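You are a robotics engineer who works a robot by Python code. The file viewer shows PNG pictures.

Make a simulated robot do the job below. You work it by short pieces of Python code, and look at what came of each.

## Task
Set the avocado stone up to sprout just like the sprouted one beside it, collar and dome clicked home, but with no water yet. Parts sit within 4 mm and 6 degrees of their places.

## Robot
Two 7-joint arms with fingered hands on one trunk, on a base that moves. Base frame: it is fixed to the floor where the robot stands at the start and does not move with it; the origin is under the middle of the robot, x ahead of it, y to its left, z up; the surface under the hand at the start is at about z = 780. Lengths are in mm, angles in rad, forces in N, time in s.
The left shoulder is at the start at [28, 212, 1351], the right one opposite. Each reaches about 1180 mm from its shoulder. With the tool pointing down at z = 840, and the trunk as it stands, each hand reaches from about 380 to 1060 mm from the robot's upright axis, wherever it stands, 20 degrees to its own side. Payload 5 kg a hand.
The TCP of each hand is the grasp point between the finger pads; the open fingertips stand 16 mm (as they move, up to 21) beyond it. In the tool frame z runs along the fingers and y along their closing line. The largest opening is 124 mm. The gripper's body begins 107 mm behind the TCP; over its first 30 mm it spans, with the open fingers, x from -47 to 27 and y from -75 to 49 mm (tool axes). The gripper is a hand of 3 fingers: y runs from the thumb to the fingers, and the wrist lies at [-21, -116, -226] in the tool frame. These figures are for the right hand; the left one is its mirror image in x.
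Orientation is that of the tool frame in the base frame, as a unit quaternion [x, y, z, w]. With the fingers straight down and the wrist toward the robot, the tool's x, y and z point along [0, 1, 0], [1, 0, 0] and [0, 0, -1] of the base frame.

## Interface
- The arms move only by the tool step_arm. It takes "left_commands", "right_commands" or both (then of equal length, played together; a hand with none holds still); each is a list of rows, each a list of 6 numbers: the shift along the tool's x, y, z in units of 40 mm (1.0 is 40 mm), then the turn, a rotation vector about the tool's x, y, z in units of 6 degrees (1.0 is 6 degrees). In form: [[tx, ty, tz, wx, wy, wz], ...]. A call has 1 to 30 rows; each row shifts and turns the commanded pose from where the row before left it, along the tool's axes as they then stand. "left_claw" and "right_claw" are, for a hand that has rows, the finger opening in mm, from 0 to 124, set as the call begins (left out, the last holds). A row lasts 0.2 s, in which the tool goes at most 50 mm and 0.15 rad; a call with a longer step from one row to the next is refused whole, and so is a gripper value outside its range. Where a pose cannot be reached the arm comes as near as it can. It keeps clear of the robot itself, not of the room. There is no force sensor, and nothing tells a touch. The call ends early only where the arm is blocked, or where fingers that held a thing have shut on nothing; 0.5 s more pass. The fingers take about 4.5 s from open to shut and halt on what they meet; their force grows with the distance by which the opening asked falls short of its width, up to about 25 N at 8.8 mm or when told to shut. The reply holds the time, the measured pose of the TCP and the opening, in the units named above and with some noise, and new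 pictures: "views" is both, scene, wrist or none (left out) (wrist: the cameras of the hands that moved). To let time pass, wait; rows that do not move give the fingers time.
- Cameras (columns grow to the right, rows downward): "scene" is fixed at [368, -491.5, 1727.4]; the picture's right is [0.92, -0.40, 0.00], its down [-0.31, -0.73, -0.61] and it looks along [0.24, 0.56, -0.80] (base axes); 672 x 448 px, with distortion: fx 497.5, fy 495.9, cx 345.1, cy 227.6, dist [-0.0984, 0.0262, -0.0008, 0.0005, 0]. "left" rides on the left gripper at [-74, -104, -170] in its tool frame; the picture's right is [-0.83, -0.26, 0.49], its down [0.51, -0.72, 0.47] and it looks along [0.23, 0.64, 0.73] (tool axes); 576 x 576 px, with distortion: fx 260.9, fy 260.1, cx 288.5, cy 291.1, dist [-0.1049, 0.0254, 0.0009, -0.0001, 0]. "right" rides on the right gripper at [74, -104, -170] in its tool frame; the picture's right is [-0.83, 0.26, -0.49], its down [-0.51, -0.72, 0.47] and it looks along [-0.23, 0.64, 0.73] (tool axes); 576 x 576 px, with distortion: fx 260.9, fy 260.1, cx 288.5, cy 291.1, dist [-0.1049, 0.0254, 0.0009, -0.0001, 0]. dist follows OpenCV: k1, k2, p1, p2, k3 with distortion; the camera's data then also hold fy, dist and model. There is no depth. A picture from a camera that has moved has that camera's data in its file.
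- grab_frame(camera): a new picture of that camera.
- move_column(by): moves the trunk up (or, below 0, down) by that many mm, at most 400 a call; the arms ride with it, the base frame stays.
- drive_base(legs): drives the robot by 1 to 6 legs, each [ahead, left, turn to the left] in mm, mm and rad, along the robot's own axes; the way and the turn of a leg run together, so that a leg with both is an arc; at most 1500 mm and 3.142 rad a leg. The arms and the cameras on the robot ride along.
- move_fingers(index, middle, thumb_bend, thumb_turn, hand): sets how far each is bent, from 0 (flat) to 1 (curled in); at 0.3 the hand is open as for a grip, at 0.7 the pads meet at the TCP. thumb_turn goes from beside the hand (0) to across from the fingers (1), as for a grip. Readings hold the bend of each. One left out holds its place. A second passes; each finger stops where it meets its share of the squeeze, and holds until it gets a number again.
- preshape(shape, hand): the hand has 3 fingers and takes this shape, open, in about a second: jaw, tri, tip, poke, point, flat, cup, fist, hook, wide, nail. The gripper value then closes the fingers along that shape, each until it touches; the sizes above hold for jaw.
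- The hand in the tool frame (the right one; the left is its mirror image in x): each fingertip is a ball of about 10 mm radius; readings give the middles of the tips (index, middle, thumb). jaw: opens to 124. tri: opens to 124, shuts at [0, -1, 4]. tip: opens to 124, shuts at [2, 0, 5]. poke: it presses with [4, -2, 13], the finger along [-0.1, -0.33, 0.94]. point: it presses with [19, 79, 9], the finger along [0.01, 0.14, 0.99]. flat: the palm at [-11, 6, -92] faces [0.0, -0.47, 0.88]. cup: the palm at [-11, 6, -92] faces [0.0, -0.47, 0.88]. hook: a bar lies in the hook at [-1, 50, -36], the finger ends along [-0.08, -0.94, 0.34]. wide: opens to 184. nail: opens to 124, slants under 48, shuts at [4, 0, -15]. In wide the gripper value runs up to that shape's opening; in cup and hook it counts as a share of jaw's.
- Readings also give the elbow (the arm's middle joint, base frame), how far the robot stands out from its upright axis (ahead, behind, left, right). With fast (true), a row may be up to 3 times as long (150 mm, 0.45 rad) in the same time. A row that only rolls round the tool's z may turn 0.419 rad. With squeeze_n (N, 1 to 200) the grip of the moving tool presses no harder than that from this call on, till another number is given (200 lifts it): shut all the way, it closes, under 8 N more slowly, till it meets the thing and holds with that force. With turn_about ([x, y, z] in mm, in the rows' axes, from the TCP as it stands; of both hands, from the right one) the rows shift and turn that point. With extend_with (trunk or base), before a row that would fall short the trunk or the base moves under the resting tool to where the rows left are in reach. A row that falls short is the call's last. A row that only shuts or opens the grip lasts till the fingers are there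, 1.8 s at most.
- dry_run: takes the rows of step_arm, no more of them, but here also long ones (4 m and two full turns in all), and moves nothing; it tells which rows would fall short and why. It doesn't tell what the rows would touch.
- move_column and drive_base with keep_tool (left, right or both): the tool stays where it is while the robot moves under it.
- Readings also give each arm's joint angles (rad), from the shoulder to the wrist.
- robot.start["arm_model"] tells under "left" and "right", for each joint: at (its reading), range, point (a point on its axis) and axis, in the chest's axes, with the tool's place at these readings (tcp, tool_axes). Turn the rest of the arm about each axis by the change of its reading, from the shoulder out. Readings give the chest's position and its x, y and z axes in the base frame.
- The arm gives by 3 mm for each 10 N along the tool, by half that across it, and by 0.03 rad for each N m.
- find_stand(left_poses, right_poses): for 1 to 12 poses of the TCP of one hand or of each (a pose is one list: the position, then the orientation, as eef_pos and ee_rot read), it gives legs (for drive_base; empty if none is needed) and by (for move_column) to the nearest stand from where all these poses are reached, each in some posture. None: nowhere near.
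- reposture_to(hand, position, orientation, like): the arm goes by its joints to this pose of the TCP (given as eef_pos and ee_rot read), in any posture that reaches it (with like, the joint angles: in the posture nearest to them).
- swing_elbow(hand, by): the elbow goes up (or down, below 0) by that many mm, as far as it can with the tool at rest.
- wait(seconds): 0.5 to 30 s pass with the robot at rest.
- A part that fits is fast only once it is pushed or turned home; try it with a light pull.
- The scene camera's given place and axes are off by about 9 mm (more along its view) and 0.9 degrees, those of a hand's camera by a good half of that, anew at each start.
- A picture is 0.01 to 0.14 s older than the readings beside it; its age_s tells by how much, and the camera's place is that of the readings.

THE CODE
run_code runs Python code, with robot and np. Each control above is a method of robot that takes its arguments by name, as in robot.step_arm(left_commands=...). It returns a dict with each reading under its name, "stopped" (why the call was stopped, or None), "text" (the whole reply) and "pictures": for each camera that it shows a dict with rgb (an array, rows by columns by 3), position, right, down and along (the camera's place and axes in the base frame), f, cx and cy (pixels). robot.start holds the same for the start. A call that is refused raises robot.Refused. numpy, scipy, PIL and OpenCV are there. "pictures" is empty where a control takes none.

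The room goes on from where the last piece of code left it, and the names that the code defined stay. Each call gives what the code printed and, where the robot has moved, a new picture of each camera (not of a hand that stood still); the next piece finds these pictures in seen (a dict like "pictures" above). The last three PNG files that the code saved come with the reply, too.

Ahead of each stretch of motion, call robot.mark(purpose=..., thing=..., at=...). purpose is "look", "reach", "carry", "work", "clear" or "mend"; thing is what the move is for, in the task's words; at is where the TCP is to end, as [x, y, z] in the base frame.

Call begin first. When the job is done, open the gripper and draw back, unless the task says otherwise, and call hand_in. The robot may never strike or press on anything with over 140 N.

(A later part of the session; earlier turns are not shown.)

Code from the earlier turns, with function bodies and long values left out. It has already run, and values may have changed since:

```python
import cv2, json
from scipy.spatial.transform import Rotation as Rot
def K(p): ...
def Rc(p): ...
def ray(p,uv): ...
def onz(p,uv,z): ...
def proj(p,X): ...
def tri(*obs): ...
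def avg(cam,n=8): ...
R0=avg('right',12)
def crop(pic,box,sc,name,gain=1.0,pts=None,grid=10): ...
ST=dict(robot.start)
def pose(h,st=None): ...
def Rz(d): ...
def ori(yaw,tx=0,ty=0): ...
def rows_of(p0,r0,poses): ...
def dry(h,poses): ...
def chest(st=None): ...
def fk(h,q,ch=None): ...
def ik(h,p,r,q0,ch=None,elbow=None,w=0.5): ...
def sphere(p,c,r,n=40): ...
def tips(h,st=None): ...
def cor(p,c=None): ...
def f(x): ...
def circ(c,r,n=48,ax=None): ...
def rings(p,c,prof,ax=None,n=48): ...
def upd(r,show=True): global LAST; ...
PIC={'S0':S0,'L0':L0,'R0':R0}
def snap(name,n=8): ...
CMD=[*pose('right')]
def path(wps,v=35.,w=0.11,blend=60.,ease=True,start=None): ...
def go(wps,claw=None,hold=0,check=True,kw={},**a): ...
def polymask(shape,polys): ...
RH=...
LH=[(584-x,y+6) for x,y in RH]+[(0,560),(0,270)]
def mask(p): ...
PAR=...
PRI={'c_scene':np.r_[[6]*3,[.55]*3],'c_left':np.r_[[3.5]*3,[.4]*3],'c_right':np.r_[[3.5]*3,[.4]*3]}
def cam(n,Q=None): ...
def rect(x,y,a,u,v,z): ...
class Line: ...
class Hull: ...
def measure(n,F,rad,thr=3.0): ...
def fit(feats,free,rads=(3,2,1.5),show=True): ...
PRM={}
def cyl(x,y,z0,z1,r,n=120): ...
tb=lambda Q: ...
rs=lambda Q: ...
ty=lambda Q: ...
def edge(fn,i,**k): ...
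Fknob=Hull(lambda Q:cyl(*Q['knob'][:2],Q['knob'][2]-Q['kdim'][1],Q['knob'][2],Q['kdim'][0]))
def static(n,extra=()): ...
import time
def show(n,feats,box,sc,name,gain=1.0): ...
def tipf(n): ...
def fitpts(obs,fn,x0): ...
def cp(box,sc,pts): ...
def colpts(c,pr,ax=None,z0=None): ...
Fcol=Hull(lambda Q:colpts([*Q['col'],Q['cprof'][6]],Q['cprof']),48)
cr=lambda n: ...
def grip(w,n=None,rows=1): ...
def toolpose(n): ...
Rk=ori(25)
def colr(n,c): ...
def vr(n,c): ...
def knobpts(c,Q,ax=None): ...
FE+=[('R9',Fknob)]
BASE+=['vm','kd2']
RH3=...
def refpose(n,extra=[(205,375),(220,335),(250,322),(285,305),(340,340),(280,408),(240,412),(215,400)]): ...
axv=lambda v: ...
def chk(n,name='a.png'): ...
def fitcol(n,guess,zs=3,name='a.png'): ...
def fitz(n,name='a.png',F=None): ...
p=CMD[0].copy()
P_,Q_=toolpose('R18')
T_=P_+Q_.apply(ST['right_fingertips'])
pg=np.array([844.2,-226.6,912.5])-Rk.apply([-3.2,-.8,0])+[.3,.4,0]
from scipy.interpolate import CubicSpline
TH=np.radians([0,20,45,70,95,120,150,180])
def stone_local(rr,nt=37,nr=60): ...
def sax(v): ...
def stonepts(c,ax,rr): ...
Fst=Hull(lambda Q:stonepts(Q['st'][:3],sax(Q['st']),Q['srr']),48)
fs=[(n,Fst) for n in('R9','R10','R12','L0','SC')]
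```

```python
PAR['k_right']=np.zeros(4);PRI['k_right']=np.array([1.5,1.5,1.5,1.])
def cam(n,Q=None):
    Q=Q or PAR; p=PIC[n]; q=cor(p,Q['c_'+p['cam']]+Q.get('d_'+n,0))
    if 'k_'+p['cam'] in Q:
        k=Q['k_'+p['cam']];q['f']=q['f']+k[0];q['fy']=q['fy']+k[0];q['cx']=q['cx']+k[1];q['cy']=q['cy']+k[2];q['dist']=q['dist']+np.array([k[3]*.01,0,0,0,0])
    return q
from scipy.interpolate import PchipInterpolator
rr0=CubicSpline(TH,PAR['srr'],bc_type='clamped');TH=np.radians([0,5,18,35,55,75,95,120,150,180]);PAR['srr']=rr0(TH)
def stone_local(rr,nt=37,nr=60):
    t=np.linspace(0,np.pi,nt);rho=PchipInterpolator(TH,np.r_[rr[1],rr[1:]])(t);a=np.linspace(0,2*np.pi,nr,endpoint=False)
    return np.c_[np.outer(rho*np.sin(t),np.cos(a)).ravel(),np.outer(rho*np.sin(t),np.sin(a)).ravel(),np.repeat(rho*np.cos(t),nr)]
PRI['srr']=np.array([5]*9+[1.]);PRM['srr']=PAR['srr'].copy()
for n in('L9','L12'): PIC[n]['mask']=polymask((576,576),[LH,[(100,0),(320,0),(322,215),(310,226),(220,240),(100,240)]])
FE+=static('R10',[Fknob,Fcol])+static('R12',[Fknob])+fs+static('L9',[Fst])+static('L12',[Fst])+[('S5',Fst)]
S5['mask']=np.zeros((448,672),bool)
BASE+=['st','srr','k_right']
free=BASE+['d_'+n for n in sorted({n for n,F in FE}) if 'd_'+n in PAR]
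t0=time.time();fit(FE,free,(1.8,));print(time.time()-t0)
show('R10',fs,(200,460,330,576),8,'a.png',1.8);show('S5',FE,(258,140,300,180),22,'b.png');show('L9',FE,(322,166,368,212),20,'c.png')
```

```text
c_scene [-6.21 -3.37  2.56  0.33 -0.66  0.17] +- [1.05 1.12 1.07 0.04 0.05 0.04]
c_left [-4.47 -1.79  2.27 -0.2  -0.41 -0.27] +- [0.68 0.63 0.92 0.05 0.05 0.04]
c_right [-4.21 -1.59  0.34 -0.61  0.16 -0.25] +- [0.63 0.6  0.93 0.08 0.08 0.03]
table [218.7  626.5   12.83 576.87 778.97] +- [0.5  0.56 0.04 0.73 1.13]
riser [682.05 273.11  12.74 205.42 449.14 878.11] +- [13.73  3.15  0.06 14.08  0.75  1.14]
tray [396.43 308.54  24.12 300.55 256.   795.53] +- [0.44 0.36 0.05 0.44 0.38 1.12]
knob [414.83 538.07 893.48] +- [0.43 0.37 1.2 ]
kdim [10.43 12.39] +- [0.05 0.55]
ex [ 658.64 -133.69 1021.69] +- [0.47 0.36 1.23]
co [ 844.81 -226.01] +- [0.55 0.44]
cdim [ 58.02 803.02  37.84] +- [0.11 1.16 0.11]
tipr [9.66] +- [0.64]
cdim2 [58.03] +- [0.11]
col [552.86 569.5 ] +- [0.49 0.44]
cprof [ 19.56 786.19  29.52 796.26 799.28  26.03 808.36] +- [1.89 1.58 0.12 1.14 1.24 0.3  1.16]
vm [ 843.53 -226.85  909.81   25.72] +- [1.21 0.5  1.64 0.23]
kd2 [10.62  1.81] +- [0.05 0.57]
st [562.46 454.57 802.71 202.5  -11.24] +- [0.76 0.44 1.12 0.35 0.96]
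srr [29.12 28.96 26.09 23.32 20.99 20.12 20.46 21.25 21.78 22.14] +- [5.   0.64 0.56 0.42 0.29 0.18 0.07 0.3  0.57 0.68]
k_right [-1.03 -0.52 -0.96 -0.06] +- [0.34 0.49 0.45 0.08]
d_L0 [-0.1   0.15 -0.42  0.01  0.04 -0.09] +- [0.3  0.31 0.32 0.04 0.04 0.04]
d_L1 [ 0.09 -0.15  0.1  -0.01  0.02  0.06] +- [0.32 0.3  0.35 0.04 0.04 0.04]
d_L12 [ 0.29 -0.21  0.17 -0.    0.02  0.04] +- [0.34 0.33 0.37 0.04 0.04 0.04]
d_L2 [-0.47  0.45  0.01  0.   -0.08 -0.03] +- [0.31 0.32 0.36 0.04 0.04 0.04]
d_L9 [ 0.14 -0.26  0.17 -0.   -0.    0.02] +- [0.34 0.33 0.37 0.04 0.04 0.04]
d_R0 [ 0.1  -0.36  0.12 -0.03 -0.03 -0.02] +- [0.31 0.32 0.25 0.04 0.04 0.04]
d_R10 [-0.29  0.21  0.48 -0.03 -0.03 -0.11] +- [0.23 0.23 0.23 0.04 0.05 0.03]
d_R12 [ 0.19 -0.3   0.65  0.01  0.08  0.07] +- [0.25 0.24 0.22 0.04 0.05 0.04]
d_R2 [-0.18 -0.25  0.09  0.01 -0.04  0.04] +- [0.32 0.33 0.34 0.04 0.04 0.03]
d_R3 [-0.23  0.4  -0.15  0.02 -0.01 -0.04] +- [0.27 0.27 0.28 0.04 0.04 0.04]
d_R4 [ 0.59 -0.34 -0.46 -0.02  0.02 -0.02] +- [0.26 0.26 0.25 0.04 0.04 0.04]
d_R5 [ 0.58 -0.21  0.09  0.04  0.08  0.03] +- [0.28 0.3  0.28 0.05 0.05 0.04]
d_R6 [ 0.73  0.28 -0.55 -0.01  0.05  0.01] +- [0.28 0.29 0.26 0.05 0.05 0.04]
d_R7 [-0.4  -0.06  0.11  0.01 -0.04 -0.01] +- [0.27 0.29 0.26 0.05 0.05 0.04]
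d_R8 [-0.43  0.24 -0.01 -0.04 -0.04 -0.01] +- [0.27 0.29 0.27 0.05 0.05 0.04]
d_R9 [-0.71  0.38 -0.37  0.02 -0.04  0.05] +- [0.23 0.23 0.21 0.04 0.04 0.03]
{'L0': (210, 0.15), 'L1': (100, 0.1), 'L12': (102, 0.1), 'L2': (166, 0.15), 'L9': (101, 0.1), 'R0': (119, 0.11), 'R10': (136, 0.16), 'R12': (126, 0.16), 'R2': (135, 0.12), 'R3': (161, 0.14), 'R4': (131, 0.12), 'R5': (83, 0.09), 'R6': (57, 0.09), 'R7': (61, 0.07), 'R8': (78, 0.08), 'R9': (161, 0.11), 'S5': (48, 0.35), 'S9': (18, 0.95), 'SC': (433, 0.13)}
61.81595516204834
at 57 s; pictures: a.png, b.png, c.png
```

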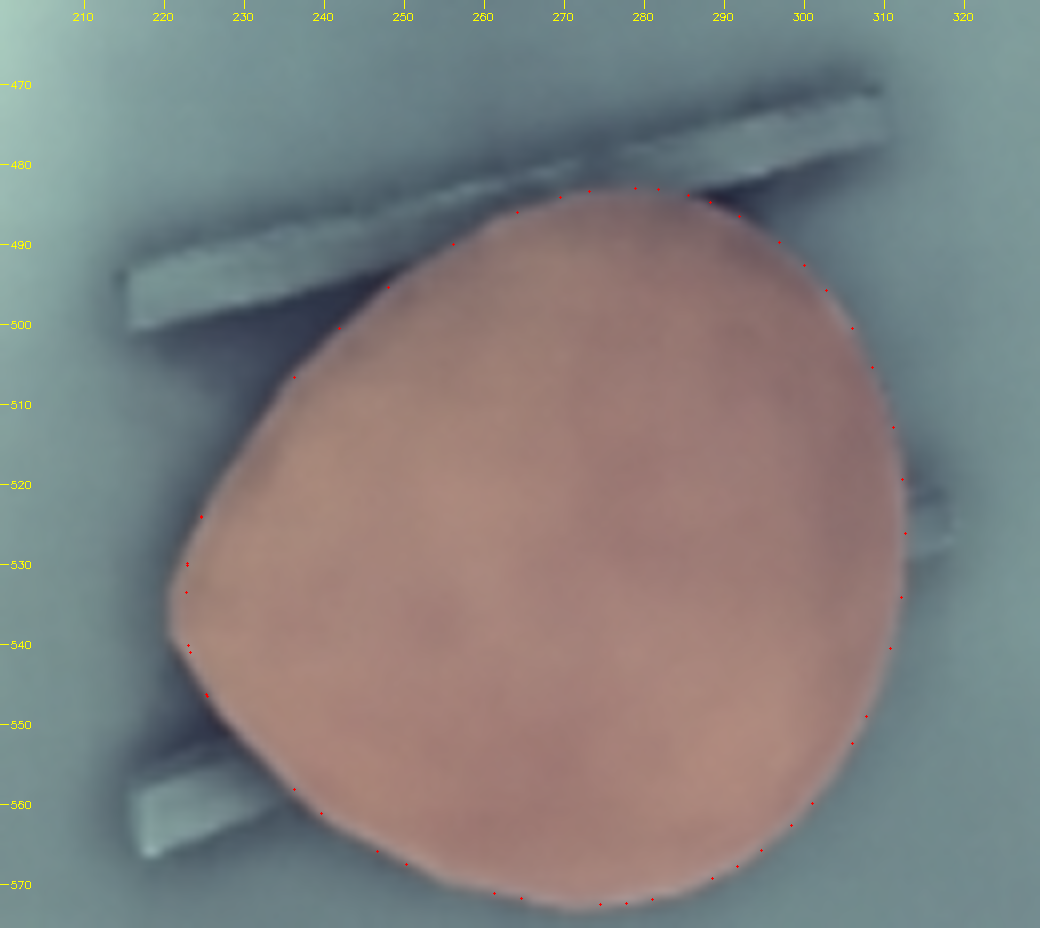

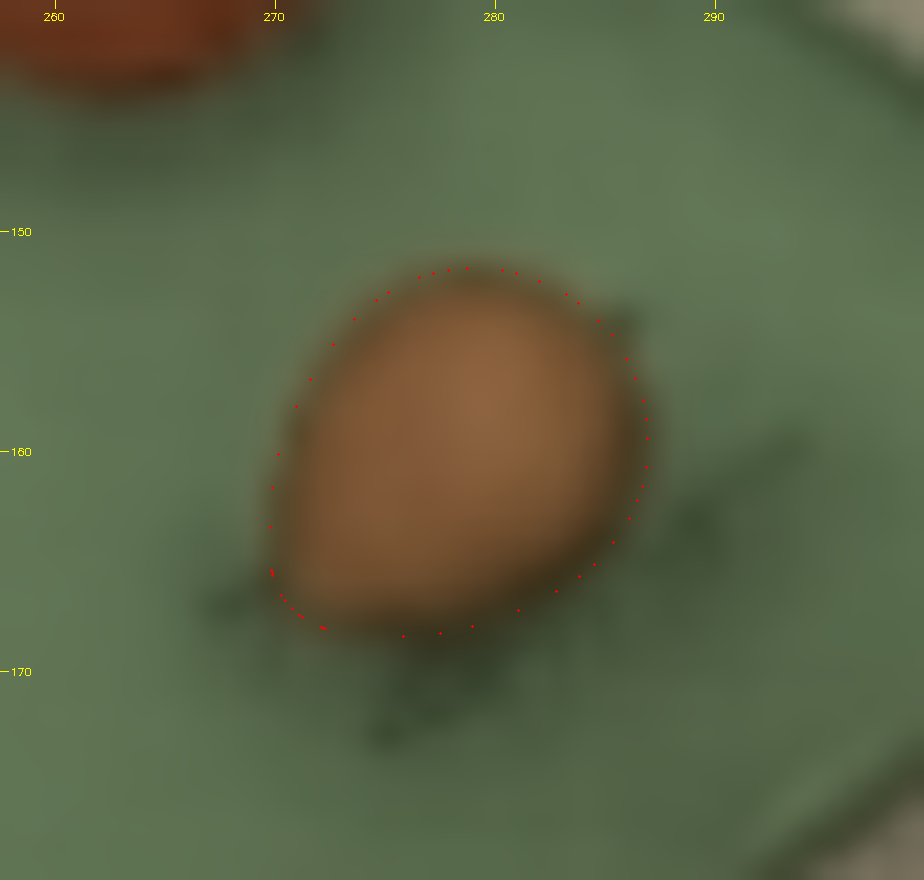

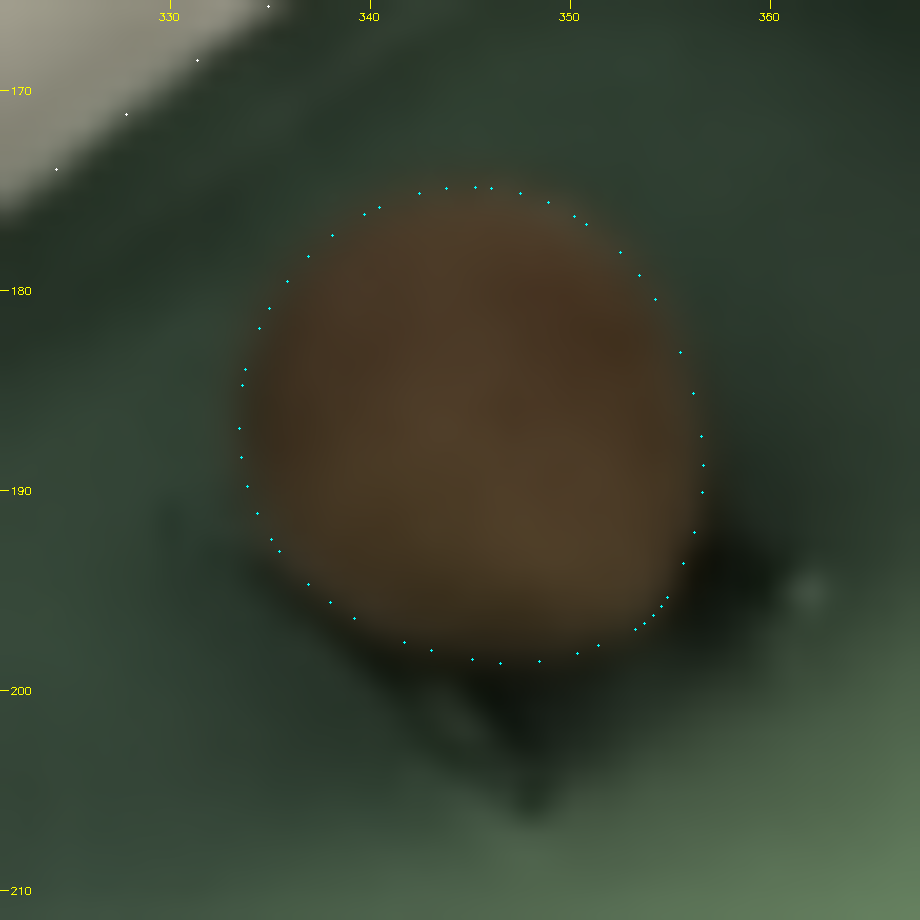

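```python
pr=PAR['cprof']
def sil(n,c,ax):
    uv=proj(cam(n),stonepts(c,ax,PAR['srr']));h=cv2.convexHull(uv.astype(np.float32))[:,0];return h
crop(R0,(285,435,345,500),15,'a.png',gain=1.5,pts=[sil('R0',[*PAR['ex'][:2],z],[0,0,1]) for z in(919,926)])
def ori_axis(az,tilt):
    """fingers point to azimuth az, tilted from straight down by |tilt|; tilt>0: index side up"""
    return ori(az-90,0,tilt) if tilt>0 else ori(az+90,0,tilt)
for th_ in (45,50):
    Rs=ori_axis(22.5,-th_);q,e=ik('right',PAR['st'][:3],Rs,np.array([1.26,.17,-1.66,1.5,.54,-.6,-.2]));pts=fk('right',q)[2];print('pick',th_,q,e,pts[3],pts[5],'cam',PAR['st'][:3]+Rs.apply([74,-104,-170]))
for az in (50,60,70,80):
    Rp=ori_axis(az,56);q,e=ik('right',np.array([844,-226,930.]),Rp,np.array([1,1,-1.3,1.7,.9,-.6,1.5]),elbow=np.array([350,-580,1150]));pts=fk('right',q)[2];print('place',az,q,e,pts[3],pts[5],'cam',np.array([844,-226,930.])+Rp.apply([74,-104,-170]))
```

```text
pick 45 [ 1.15  0.14 -1.58  1.5   0.21 -0.65 -0.13] 0.0007680485981115897 [ 506.34 -141.88 1058.91] [473.4  292.37 977.2 ] cam [442.85 292.46 870.59]
pick 50 [ 1.1   0.15 -1.55  1.51  0.07 -0.65 -0.12] 0.0010686179542710702 [ 491.65 -148.7  1039.44] [459.85 286.77 963.95] cam [438.   290.45 855.3 ]
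place 50 [ 0.45  1.17 -0.65  1.91 -0.08 -0.74  2.57] 0.016342336386765244 [ 332.44 -613.69 1153.67] [ 627.52 -303.87 1038.42] cam [ 700.34 -235.41 1086.41]
place 60 [ 0.38  1.17 -0.55  1.86  0.05 -0.51  2.37] 0.021089867338528006 [ 321.4 -620.1 1155.7] [ 644.34 -340.28 1038.42] cam [ 704.16 -260.22 1086.41]
place 70 [ 0.37  1.17 -0.49  1.78  0.43 -0.3   1.92] 0.021857011645154245 [ 318.84 -620.96 1155.03] [ 667.23 -373.23 1038.42] cam [ 712.22 -283.98 1086.41]
place 80 [ 0.41  1.16 -0.49  1.69  1.33 -0.24  0.96] 0.018123566502741134 [ 326.44 -617.41 1155.15] [ 695.48 -401.69 1038.41] cam [ 724.29 -305.98 1086.41]
at 57 s; pictures: a.png
```

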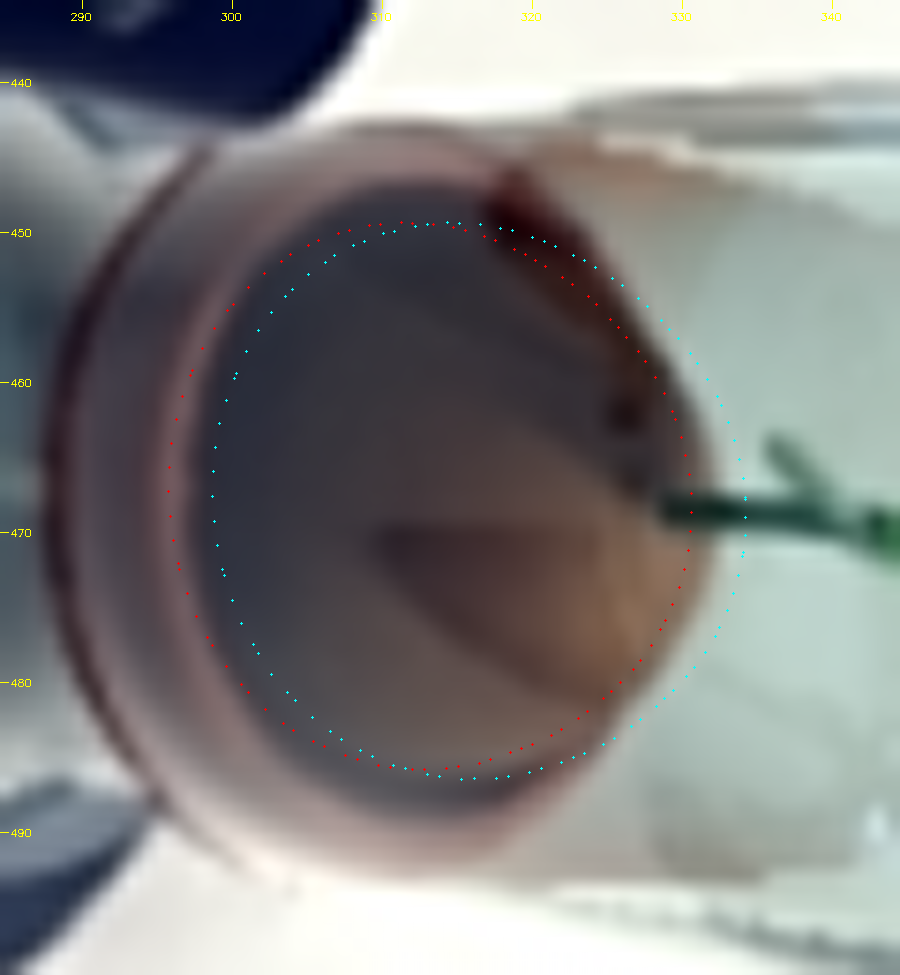

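```python
Rs=ori_axis(22.5,-48); sc=PAR['st'][:3].copy()
robot.mark(purpose='reach',thing='avocado stone',at=sc.tolist())
go([([CMD[0][0],CMD[0][1],1010],Rk),([780,70,1010],ori(48)),(sc+[0,-10,150],Rs),(sc+[0,0,55],Rs)],v=42,w=.125)
r=upd(robot.preshape(shape='tip',hand='right'));print(r['right_fingertips'],r['right_bend'])
snap('R22');snap('L22');snap('S22');print(toolpose('R22')[0])
crop(R22,(190,220,400,470),4.5,'a.png',gain=1.2,pts=[sil('R22',sc,sax(PAR['st']))])
crop(L22,(220,60,440,260),5,'b.png')
crop(S22,(480,285,570,375),11,'c.png',pts=colr('S22',[*PAR['co'],921])[1:])
```

```text
stopped None t 62.3 R [558.7, 455.7, 860.6] w 71.2 q [1.349, 0.145, -1.749, 1.607, 0.159, -0.714, 0.129] elb [551.8, -132.7, 1132.6] chest [52.0, -28.0, 1356.1]
rows 25 cmd [562.46 454.57 857.71] meas-cmd [-3.76  1.13  2.89] rot err deg [-0.   -0.12 -0.05]
stopped None t 63.2 R [558.7, 455.3, 860.4] w 116.4 q [1.349, 0.147, -1.749, 1.609, 0.159, -0.712, 0.129] elb [551.8, -132.7, 1132.6] chest [52.2, -28.1, 1356.0]
[[1.1, 69.3, 2.8], [-12.8, -5.3, -50.7], [-0.4, -71.9, 1.3]] [0.3, 0.9, 0.34, 0.98]
R22 cam in tool [  74.23 -102.62 -168.42] [-23.18  64.08  73.18]
L22 cam in tool [ -75.72 -103.5  -169.1 ] [23.07 64.23 73.09]
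[558.71 456.39 858.91]
at 64 s; pictures: scene, right, a.png, b.png, c.png
```

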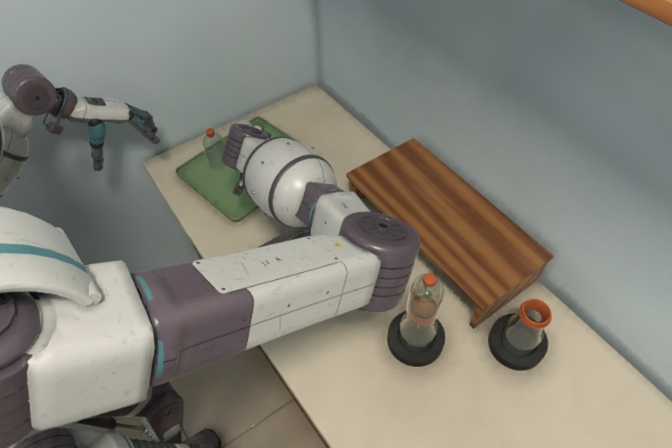

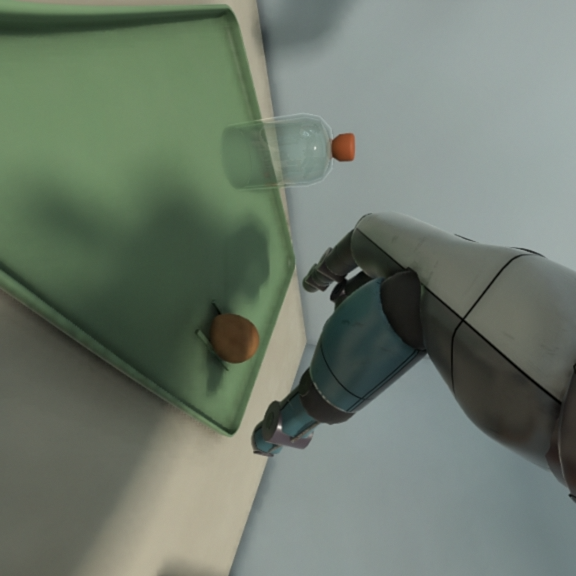

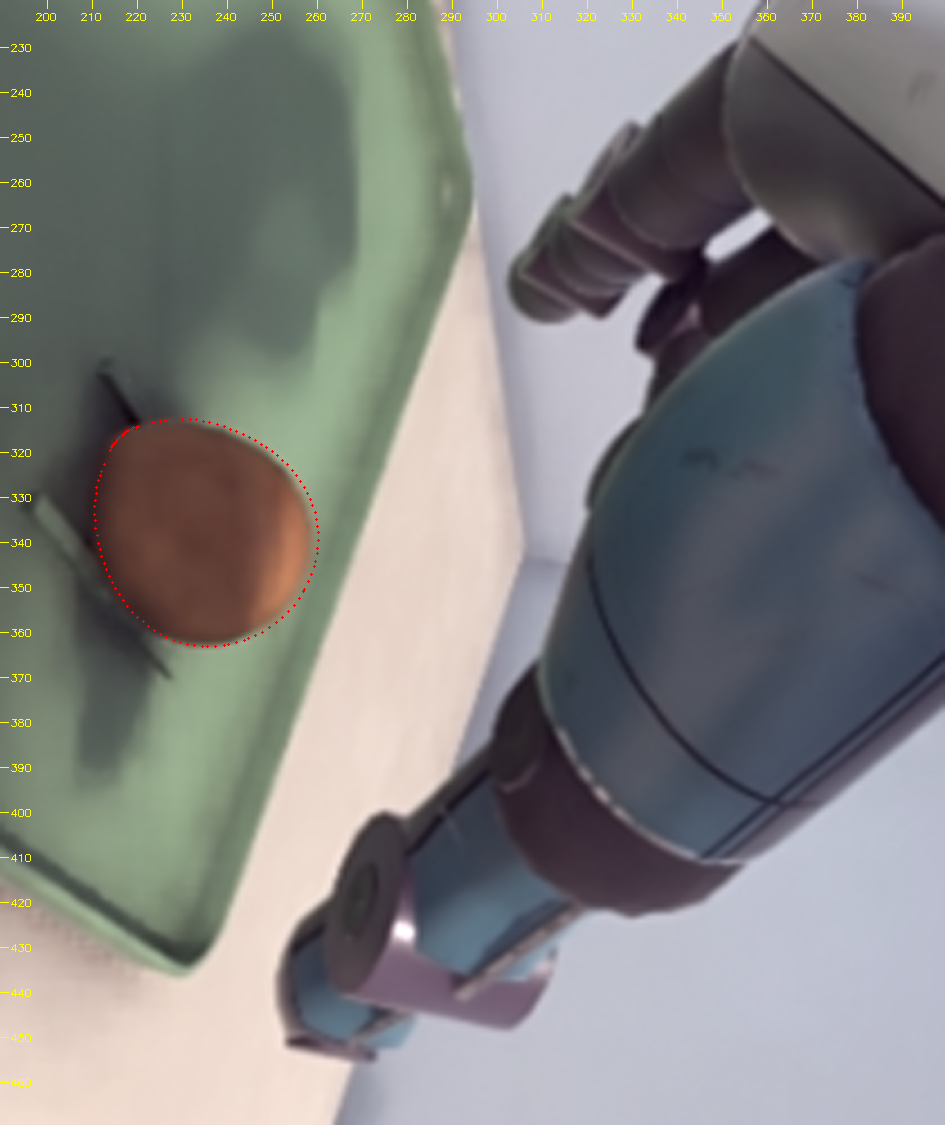

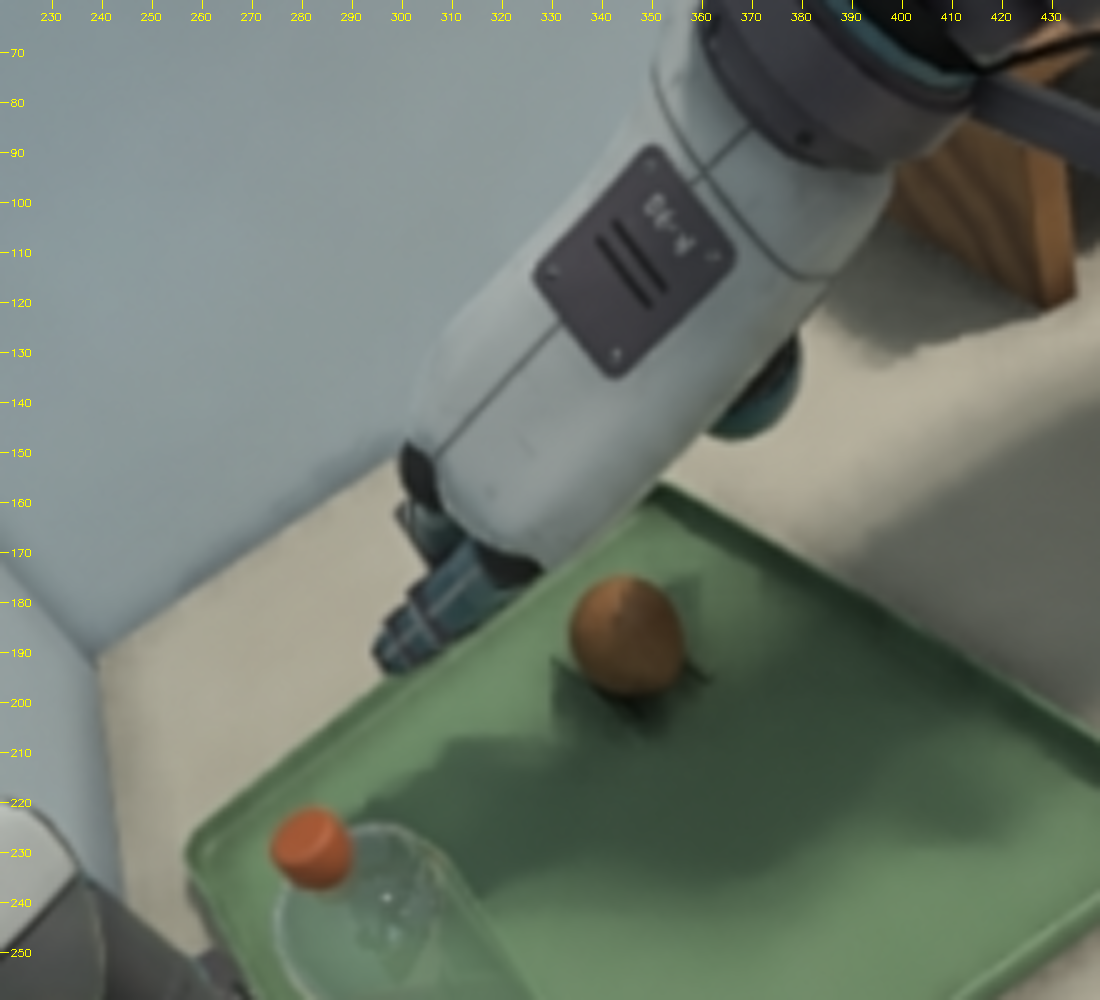

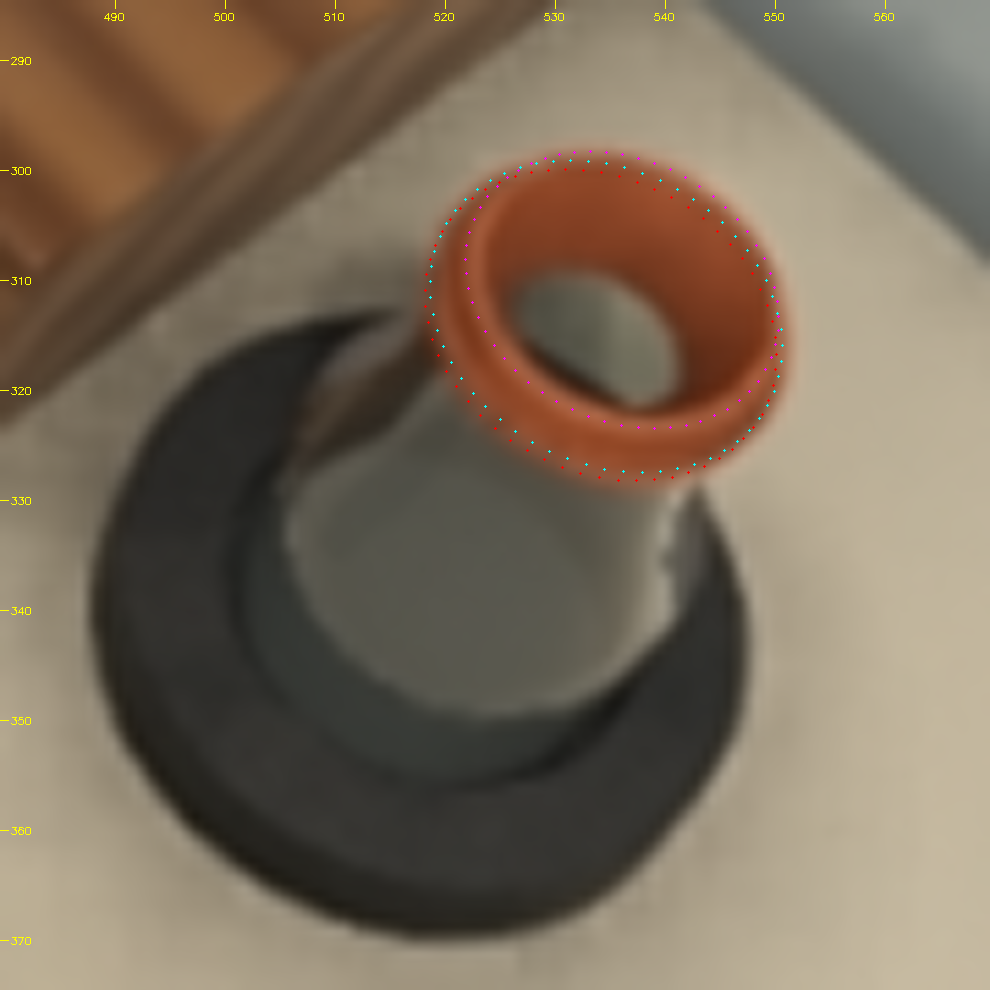

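```python
FE=[(n,F) for n,F in FE if n!='S9']
FE+=static('R22',[Fst])
free=BASE+['d_'+n for n in sorted({n for n,F in FE}) if 'd_'+n in PAR]
fit(FE,free,(1.8,),False)
for k in ('c_right','k_right','table','knob','co','ex','st','srr','d_R22','cprof'): print(k,PAR[k])
sc=PAR['st'][:3].copy()
gs=sc-Rs.apply([0.8,-1,4.0])
go([(gs+[0,0,22],Rs)],v=8,claw=56)
go([(gs+[.5,-.3,-.8],Rs)],v=10)
snap('R23');snap('L23');P_,Q_=toolpose('R23');print(P_,ST['right_fingertips'],'stone in tool',Q_.inv().apply(sc-P_))
crop(R23,(230,280,360,420),7,'a.png',gain=1.5,pts=[sil('R23',sc,sax(PAR['st']))]+[sphere(cam('R23'),P_+Q_.apply(ST['right_fingertips'][i]),9) for i in(0,2)])
crop(R22,(210,100,370,200),7,'b.png',gain=1.8)
```

```text
c_right [-3.77 -1.67  0.62 -0.62  0.16 -0.27]
k_right [-1.26 -0.46 -1.    0.05]
table [219.22 626.66  12.84 576.53 778.84]
knob [415.17 538.33 893.21]
co [ 845.23 -226.24]
ex [ 659.04 -133.89 1021.64]
st [562.7  454.67 802.29 202.68 -11.53]
srr [29.12 28.74 25.77 23.07 20.72 20.1  20.42 21.33 22.04 22.35]
d_R22 [ 0.56 -0.01 -0.52 -0.03  0.04 -0.06]
cprof [ 19.8  785.97  29.55 795.88 798.97  26.07 807.98]
stopped None t 67.3 R [557.8, 453.3, 828.6] w 55.7 q [1.309, 0.14, -1.763, 1.562, 0.105, -0.677, 0.152] elb [543.5, -129.1, 1117.5] chest [51.9, -28.2, 1356.3]
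rows 6 cmd [560.06 454.66 827.56] meas-cmd [-2.26 -1.36  1.04] rot err deg [-0.02 -0.01 -0.04]
stopped None t 68.5 R [559.6, 453.8, 804.2] w 56.4 q [1.271, 0.133, -1.759, 1.518, 0.068, -0.648, 0.154] elb [532.5, -131.1, 1098.2] chest [51.9, -28.1, 1356.3]
rows 4 cmd [560.56 454.36 804.76] meas-cmd [-0.96 -0.56 -0.56] rot err deg [-0.02 -0.01 -0.04]
R23 cam in tool [  73.94 -102.92 -168.74] [-23.44  63.82  73.33]
L23 cam in tool [ -75.91 -103.56 -169.1 ] [23.07 64.24 73.08]
[560.36 454.18 803.42] [[0.4, 36.8, 5.0], [-12.9, -3.8, -56.6], [-0.2, -39.2, 2.7]] stone in tool [-0.73 -0.43  2.5 ]
at 69 s; pictures: scene, right, a.png, b.png
```

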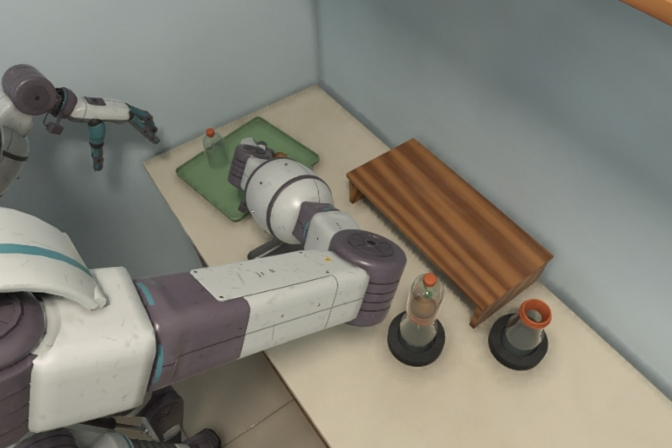

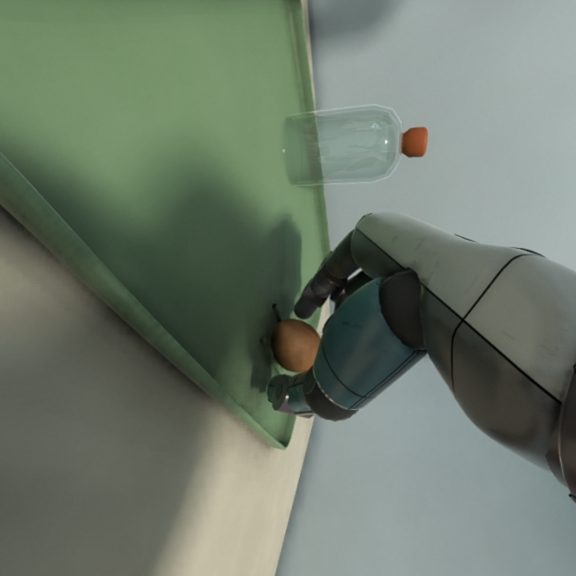

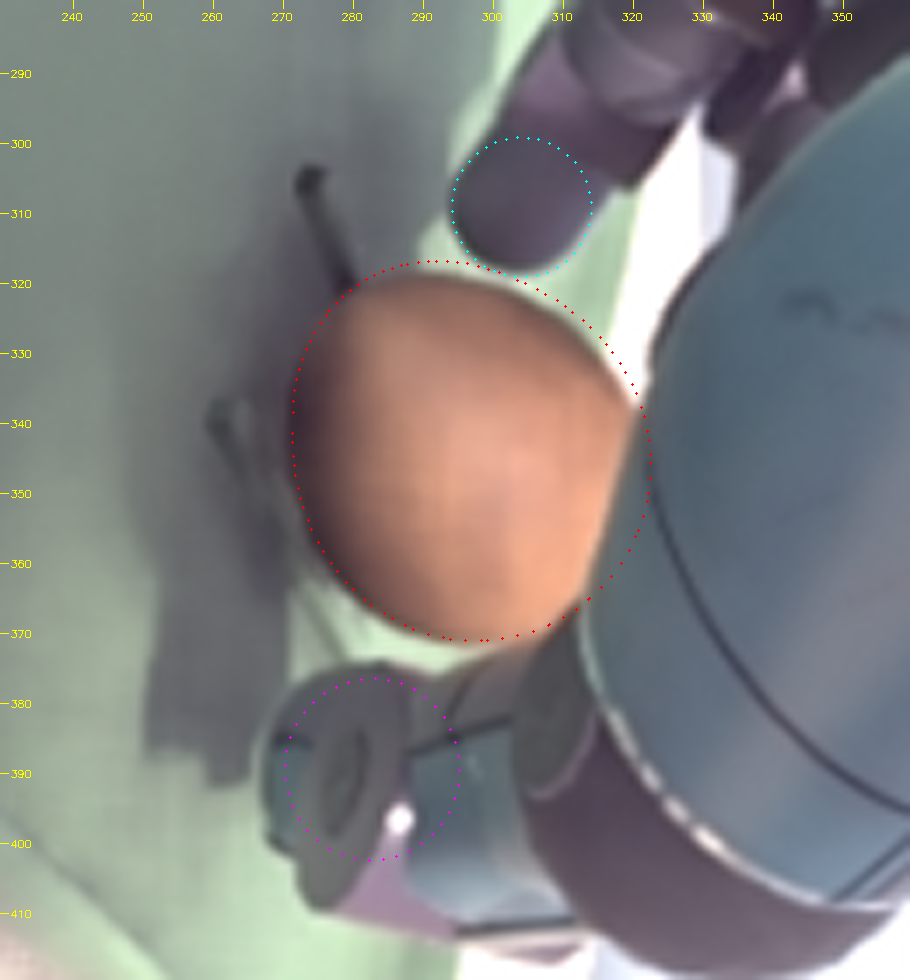

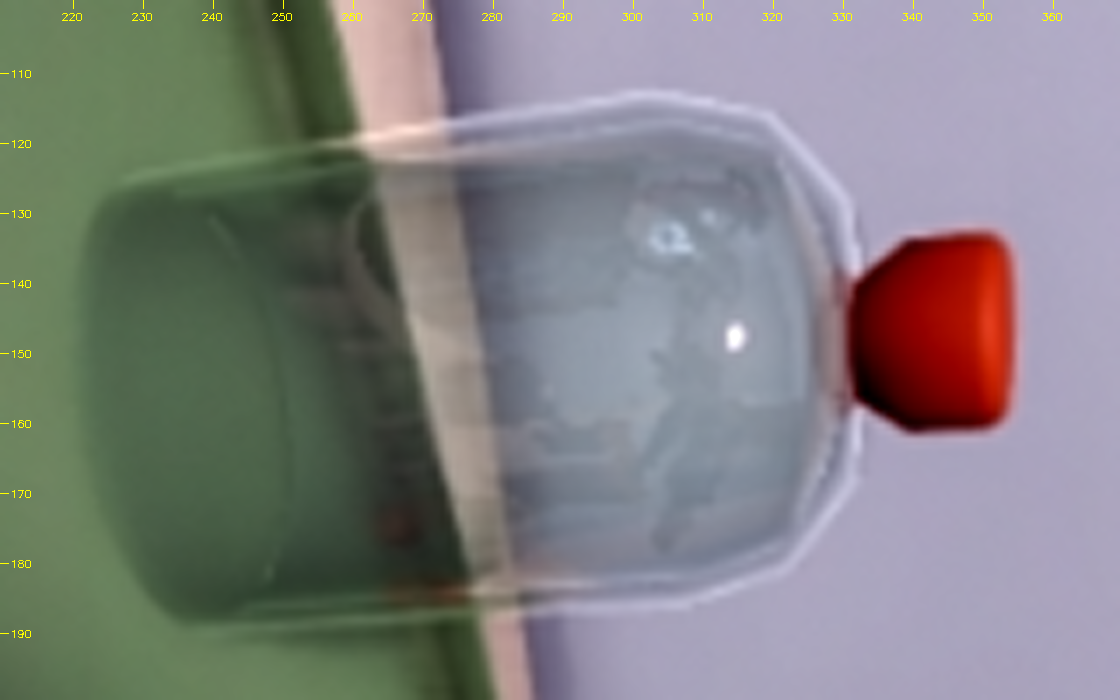

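```python
grip(0,15)
snap('R24');P24,Q24=toolpose('R24');s_t=Q24.inv().apply(sc-P24);a_t=Q24.inv().apply(sax(PAR['st']));print(s_t,a_t)
crop(R24,(230,280,360,420),7,'a.png',gain=1.5,pts=[sil('R24',sc,sax(PAR['st']))])
assert ST['right_width']>30
robot.mark(purpose='carry',thing='avocado stone',at=[843,-228,934])
go([(gs+[0,0,110],Rs)],v=28)
snap('R25');snap('L25');P_,Q_=toolpose('R25');print(ST['right_fingertips'])
crop(R25,(230,280,360,420),7,'b.png',gain=1.5,pts=[sil('R25',P_+Q_.apply(s_t),Q_.apply(a_t))])
u=proj(cam('L25'),P_)[0].astype(int)
crop(L25,(u[0]-45,u[1]-40,u[0]+45,u[1]+45),11,'c.png',gain=1.3,pts=[sil('L25',P_+Q_.apply(s_t),Q_.apply(a_t))[::3]])
```

```text
stopped None t 70.5 R [559.4, 453.9, 804.3] w 34.7 q [1.271, 0.133, -1.759, 1.518, 0.068, -0.648, 0.154] elb [532.5, -131.1, 1098.2] chest [51.9, -28.1, 1356.3]
[[1.1, 25.0, 4.8], [-13.1, -4.1, -65.9], [-0.3, -29.3, 2.5]] [0.59, 0.98, 0.58, 1.0]
R24 cam in tool [  73.87 -102.92 -168.8 ] [-23.42  63.86  73.31]
[-0.74 -0.67  2.77] [ 0.8  -0.01 -0.59]
stopped None t 72.2 R [557.8, 453.4, 914.0] w 34.4 q [1.424, 0.162, -1.733, 1.691, 0.246, -0.77, 0.113] elb [566.1, -133.4, 1168.3] chest [52.1, -28.0, 1356.1]
rows 6 cmd [560.06 454.66 915.56] meas-cmd [-2.26 -1.26 -1.56] rot err deg [-0.02 -0.01 -0.04]
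R25 cam in tool [  73.85 -103.71 -170.13] [-23.2   64.06  73.2 ]
L25 cam in tool [ -75.87 -103.34 -169.1 ] [23.06 64.2  73.12]
[[1.1, 25.0, 4.8], [-13.5, -3.1, -71.3], [-0.3, -29.3, 2.5]]
at 72 s; pictures: scene, right, a.png, b.png, c.png
```

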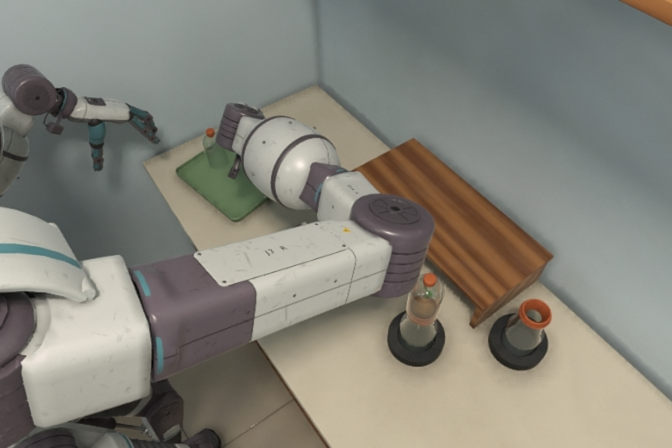

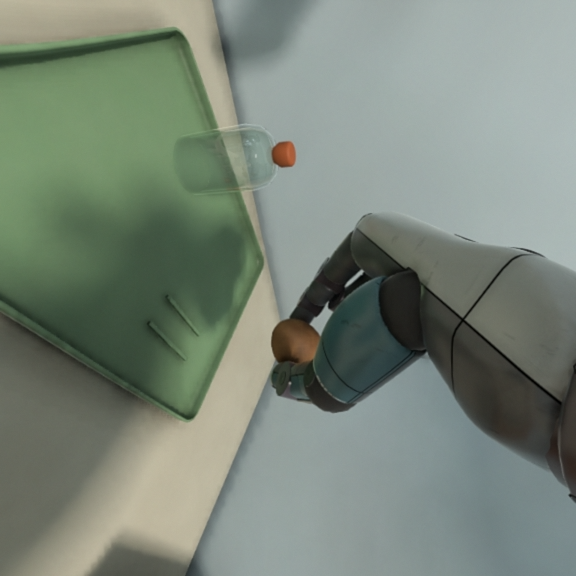

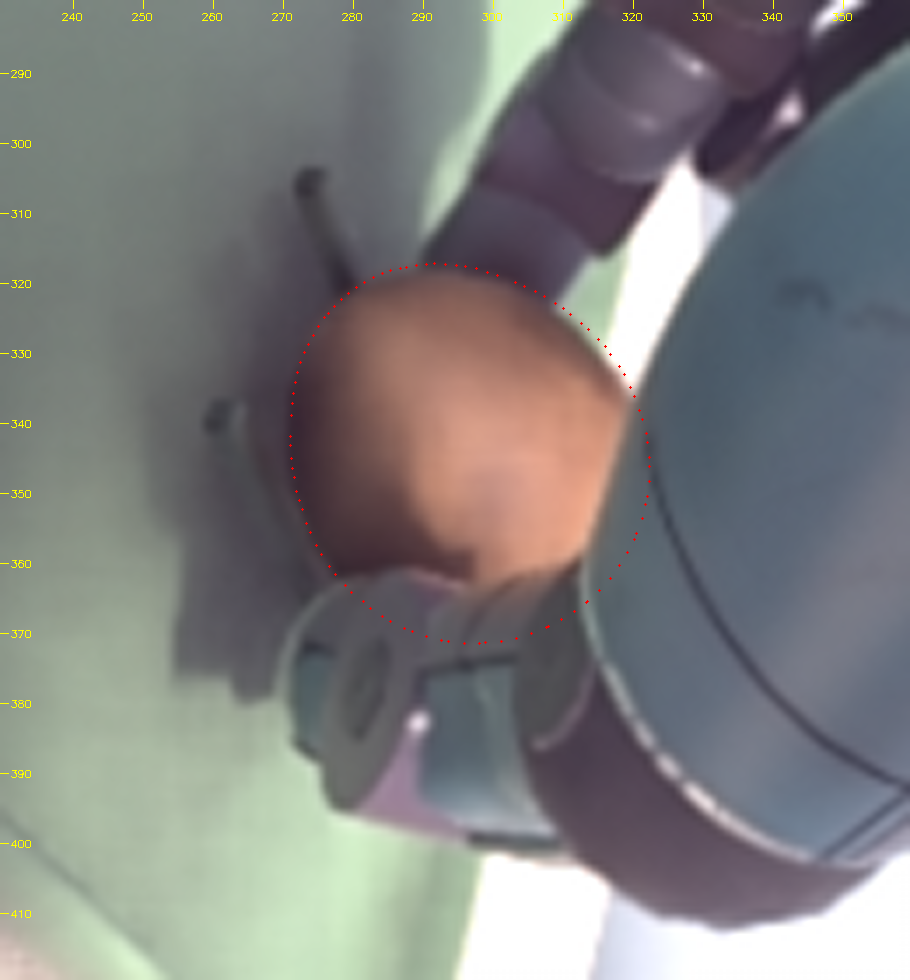

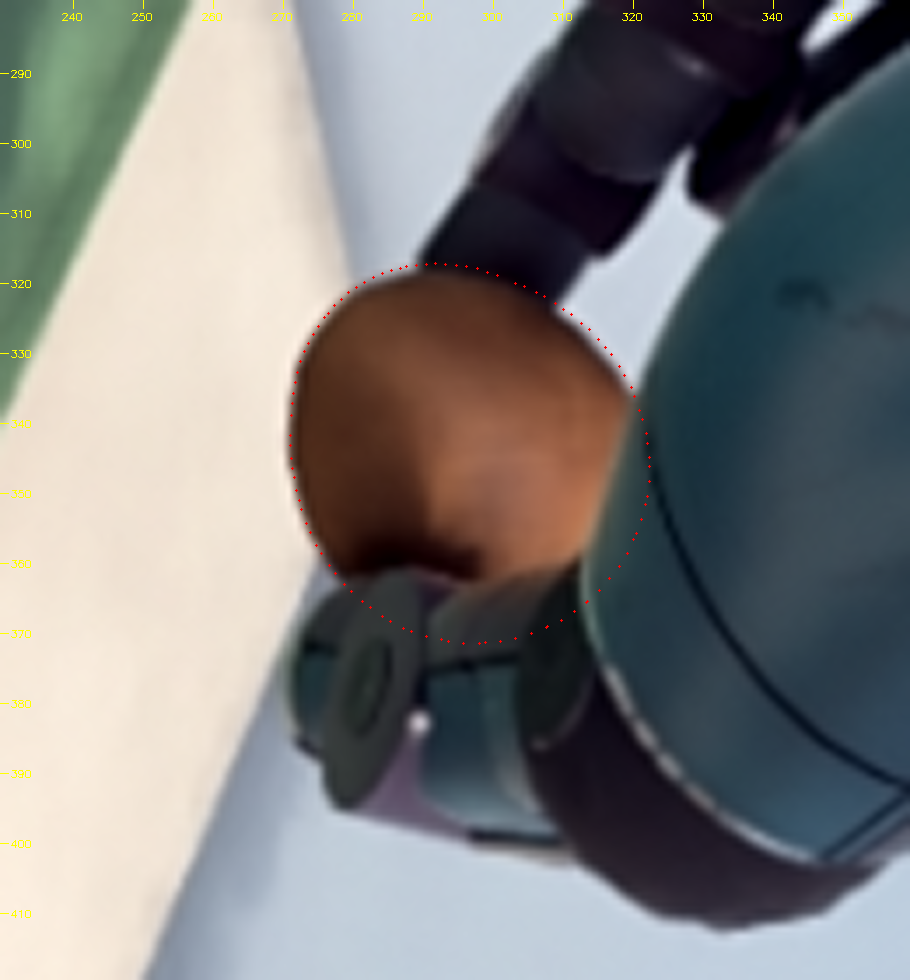

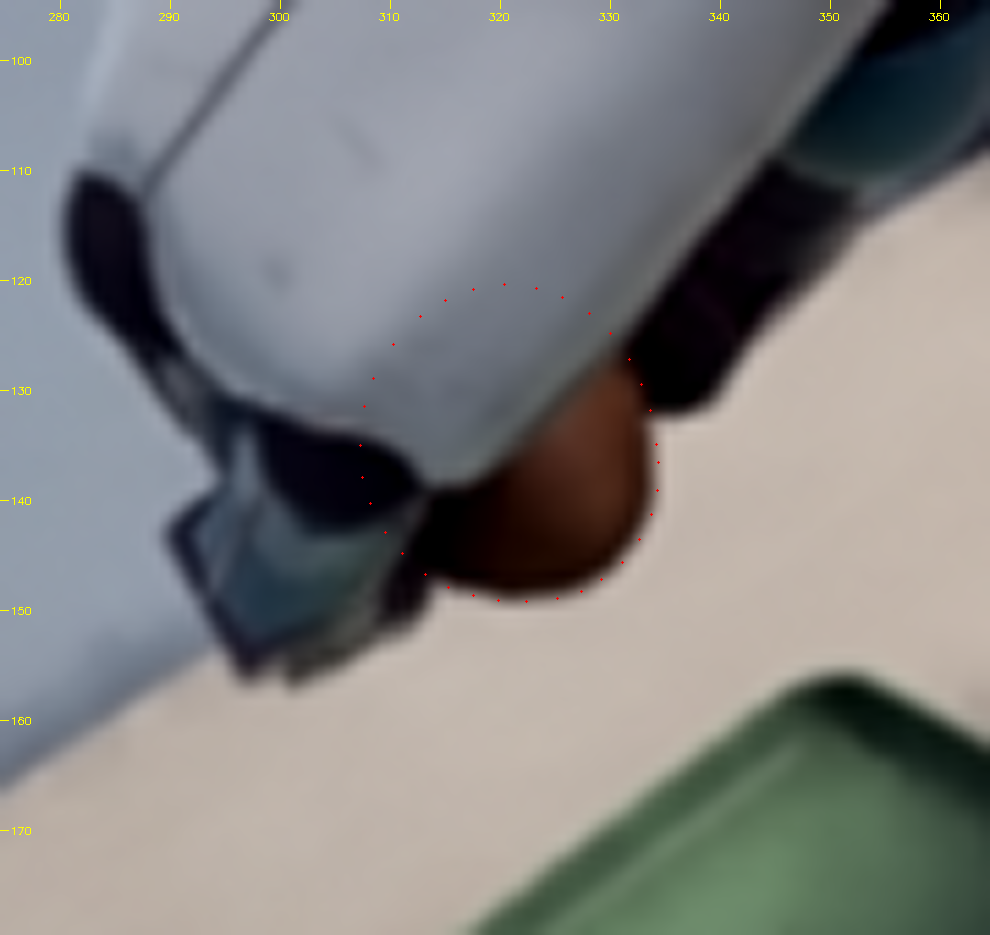

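```python
s_t=np.array([-.7,-1.4,2.8])
Rp=ori_axis(52,53.5); Rp=Rot.align_vectors([[0,0,1]],[Rp.apply(a_t)])[0]*Rp; print(Rp.apply(a_t))
CC=np.array([*PAR['co'],921.]);hov=CC+[0,0,30]-Rp.apply(s_t)
W=[([630,380,1020],ori(88,0,-32)),([795,60,1050],ori(38,0,0)),([hov[0],hov[1],1040],ori(0,0,30)),(hov+[0,0,25],Rp),(hov,Rp)]
ps=path(W,v=40,w=.125);print(len(ps))
def dex(X): return np.linalg.norm(X-np.r_[PAR['ex'][:2],np.clip(X[2],780,1000)])-30
print([round(min(dex(p+r.apply(t))-rad for p,r in ps)) for t,rad in(([0,0,0],45),([0,-50,-90],35),([74,-104,-170],20),([-21,-116,-226],85))])
print(robot.dry_run(right_commands=rows_of(*CMD,ps[:-1:2]+ps[-1:]))['text'])
k=len(ps)
for seg in (ps[:k-8],ps[k-8:]) if k>30 else (ps,):
    r=upd(robot.step_arm(right_commands=rows_of(*CMD,seg)));CMD[:]=seg[-1]
    assert not r['stopped']
snap('R26');snap('S26');P_,Q_=toolpose('R26');print(P_,P_-CMD[0],(Q_*Rp.inv()).as_rotvec(degrees=True),ST['right_fingertips'])
crop(R26,(230,280,360,420),7,'a.png',gain=1.3,pts=[sil('R26',P_+Q_.apply(s_t),Q_.apply(a_t))[::2]]+colr('R26',CC)[1:])
crop(S26,(490,270,580,360),11,'b.png',pts=[sil('S26',P_+Q_.apply(s_t),Q_.apply(a_t))[::3]]+colr('S26',CC)[1:])
```

```text
[-0. -0.  1.]
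29
[98, 94, 112, 77]
every row is in reach
right fingertips at the last pose, as now bent (base frame): [[867.0, -241.0, 952.0], [802.0, -278.0, 986.0], [823.0, -209.0, 953.0]]
stopped None t 78.3 R [844.7, -228.0, 953.3] w 34.4 q [0.724, 1.285, -0.946, 1.943, -0.003, -0.733, 2.63] elb [356.0, -623.7, 1215.8] chest [53.4, -27.6, 1354.4]
R26 cam in tool [  74.54 -102.32 -170.69] [-23.12  64.09  73.2 ]
[ 845.69 -228.97  954.79] [ 0.48 -0.41  1.57] [-0.19 -0.37  0.3 ] [[1.1, 25.0, 4.8], [-13.5, -3.1, -71.3], [-0.3, -29.3, 2.5]]
at 78 s; pictures: scene, right, a.png, b.png
```

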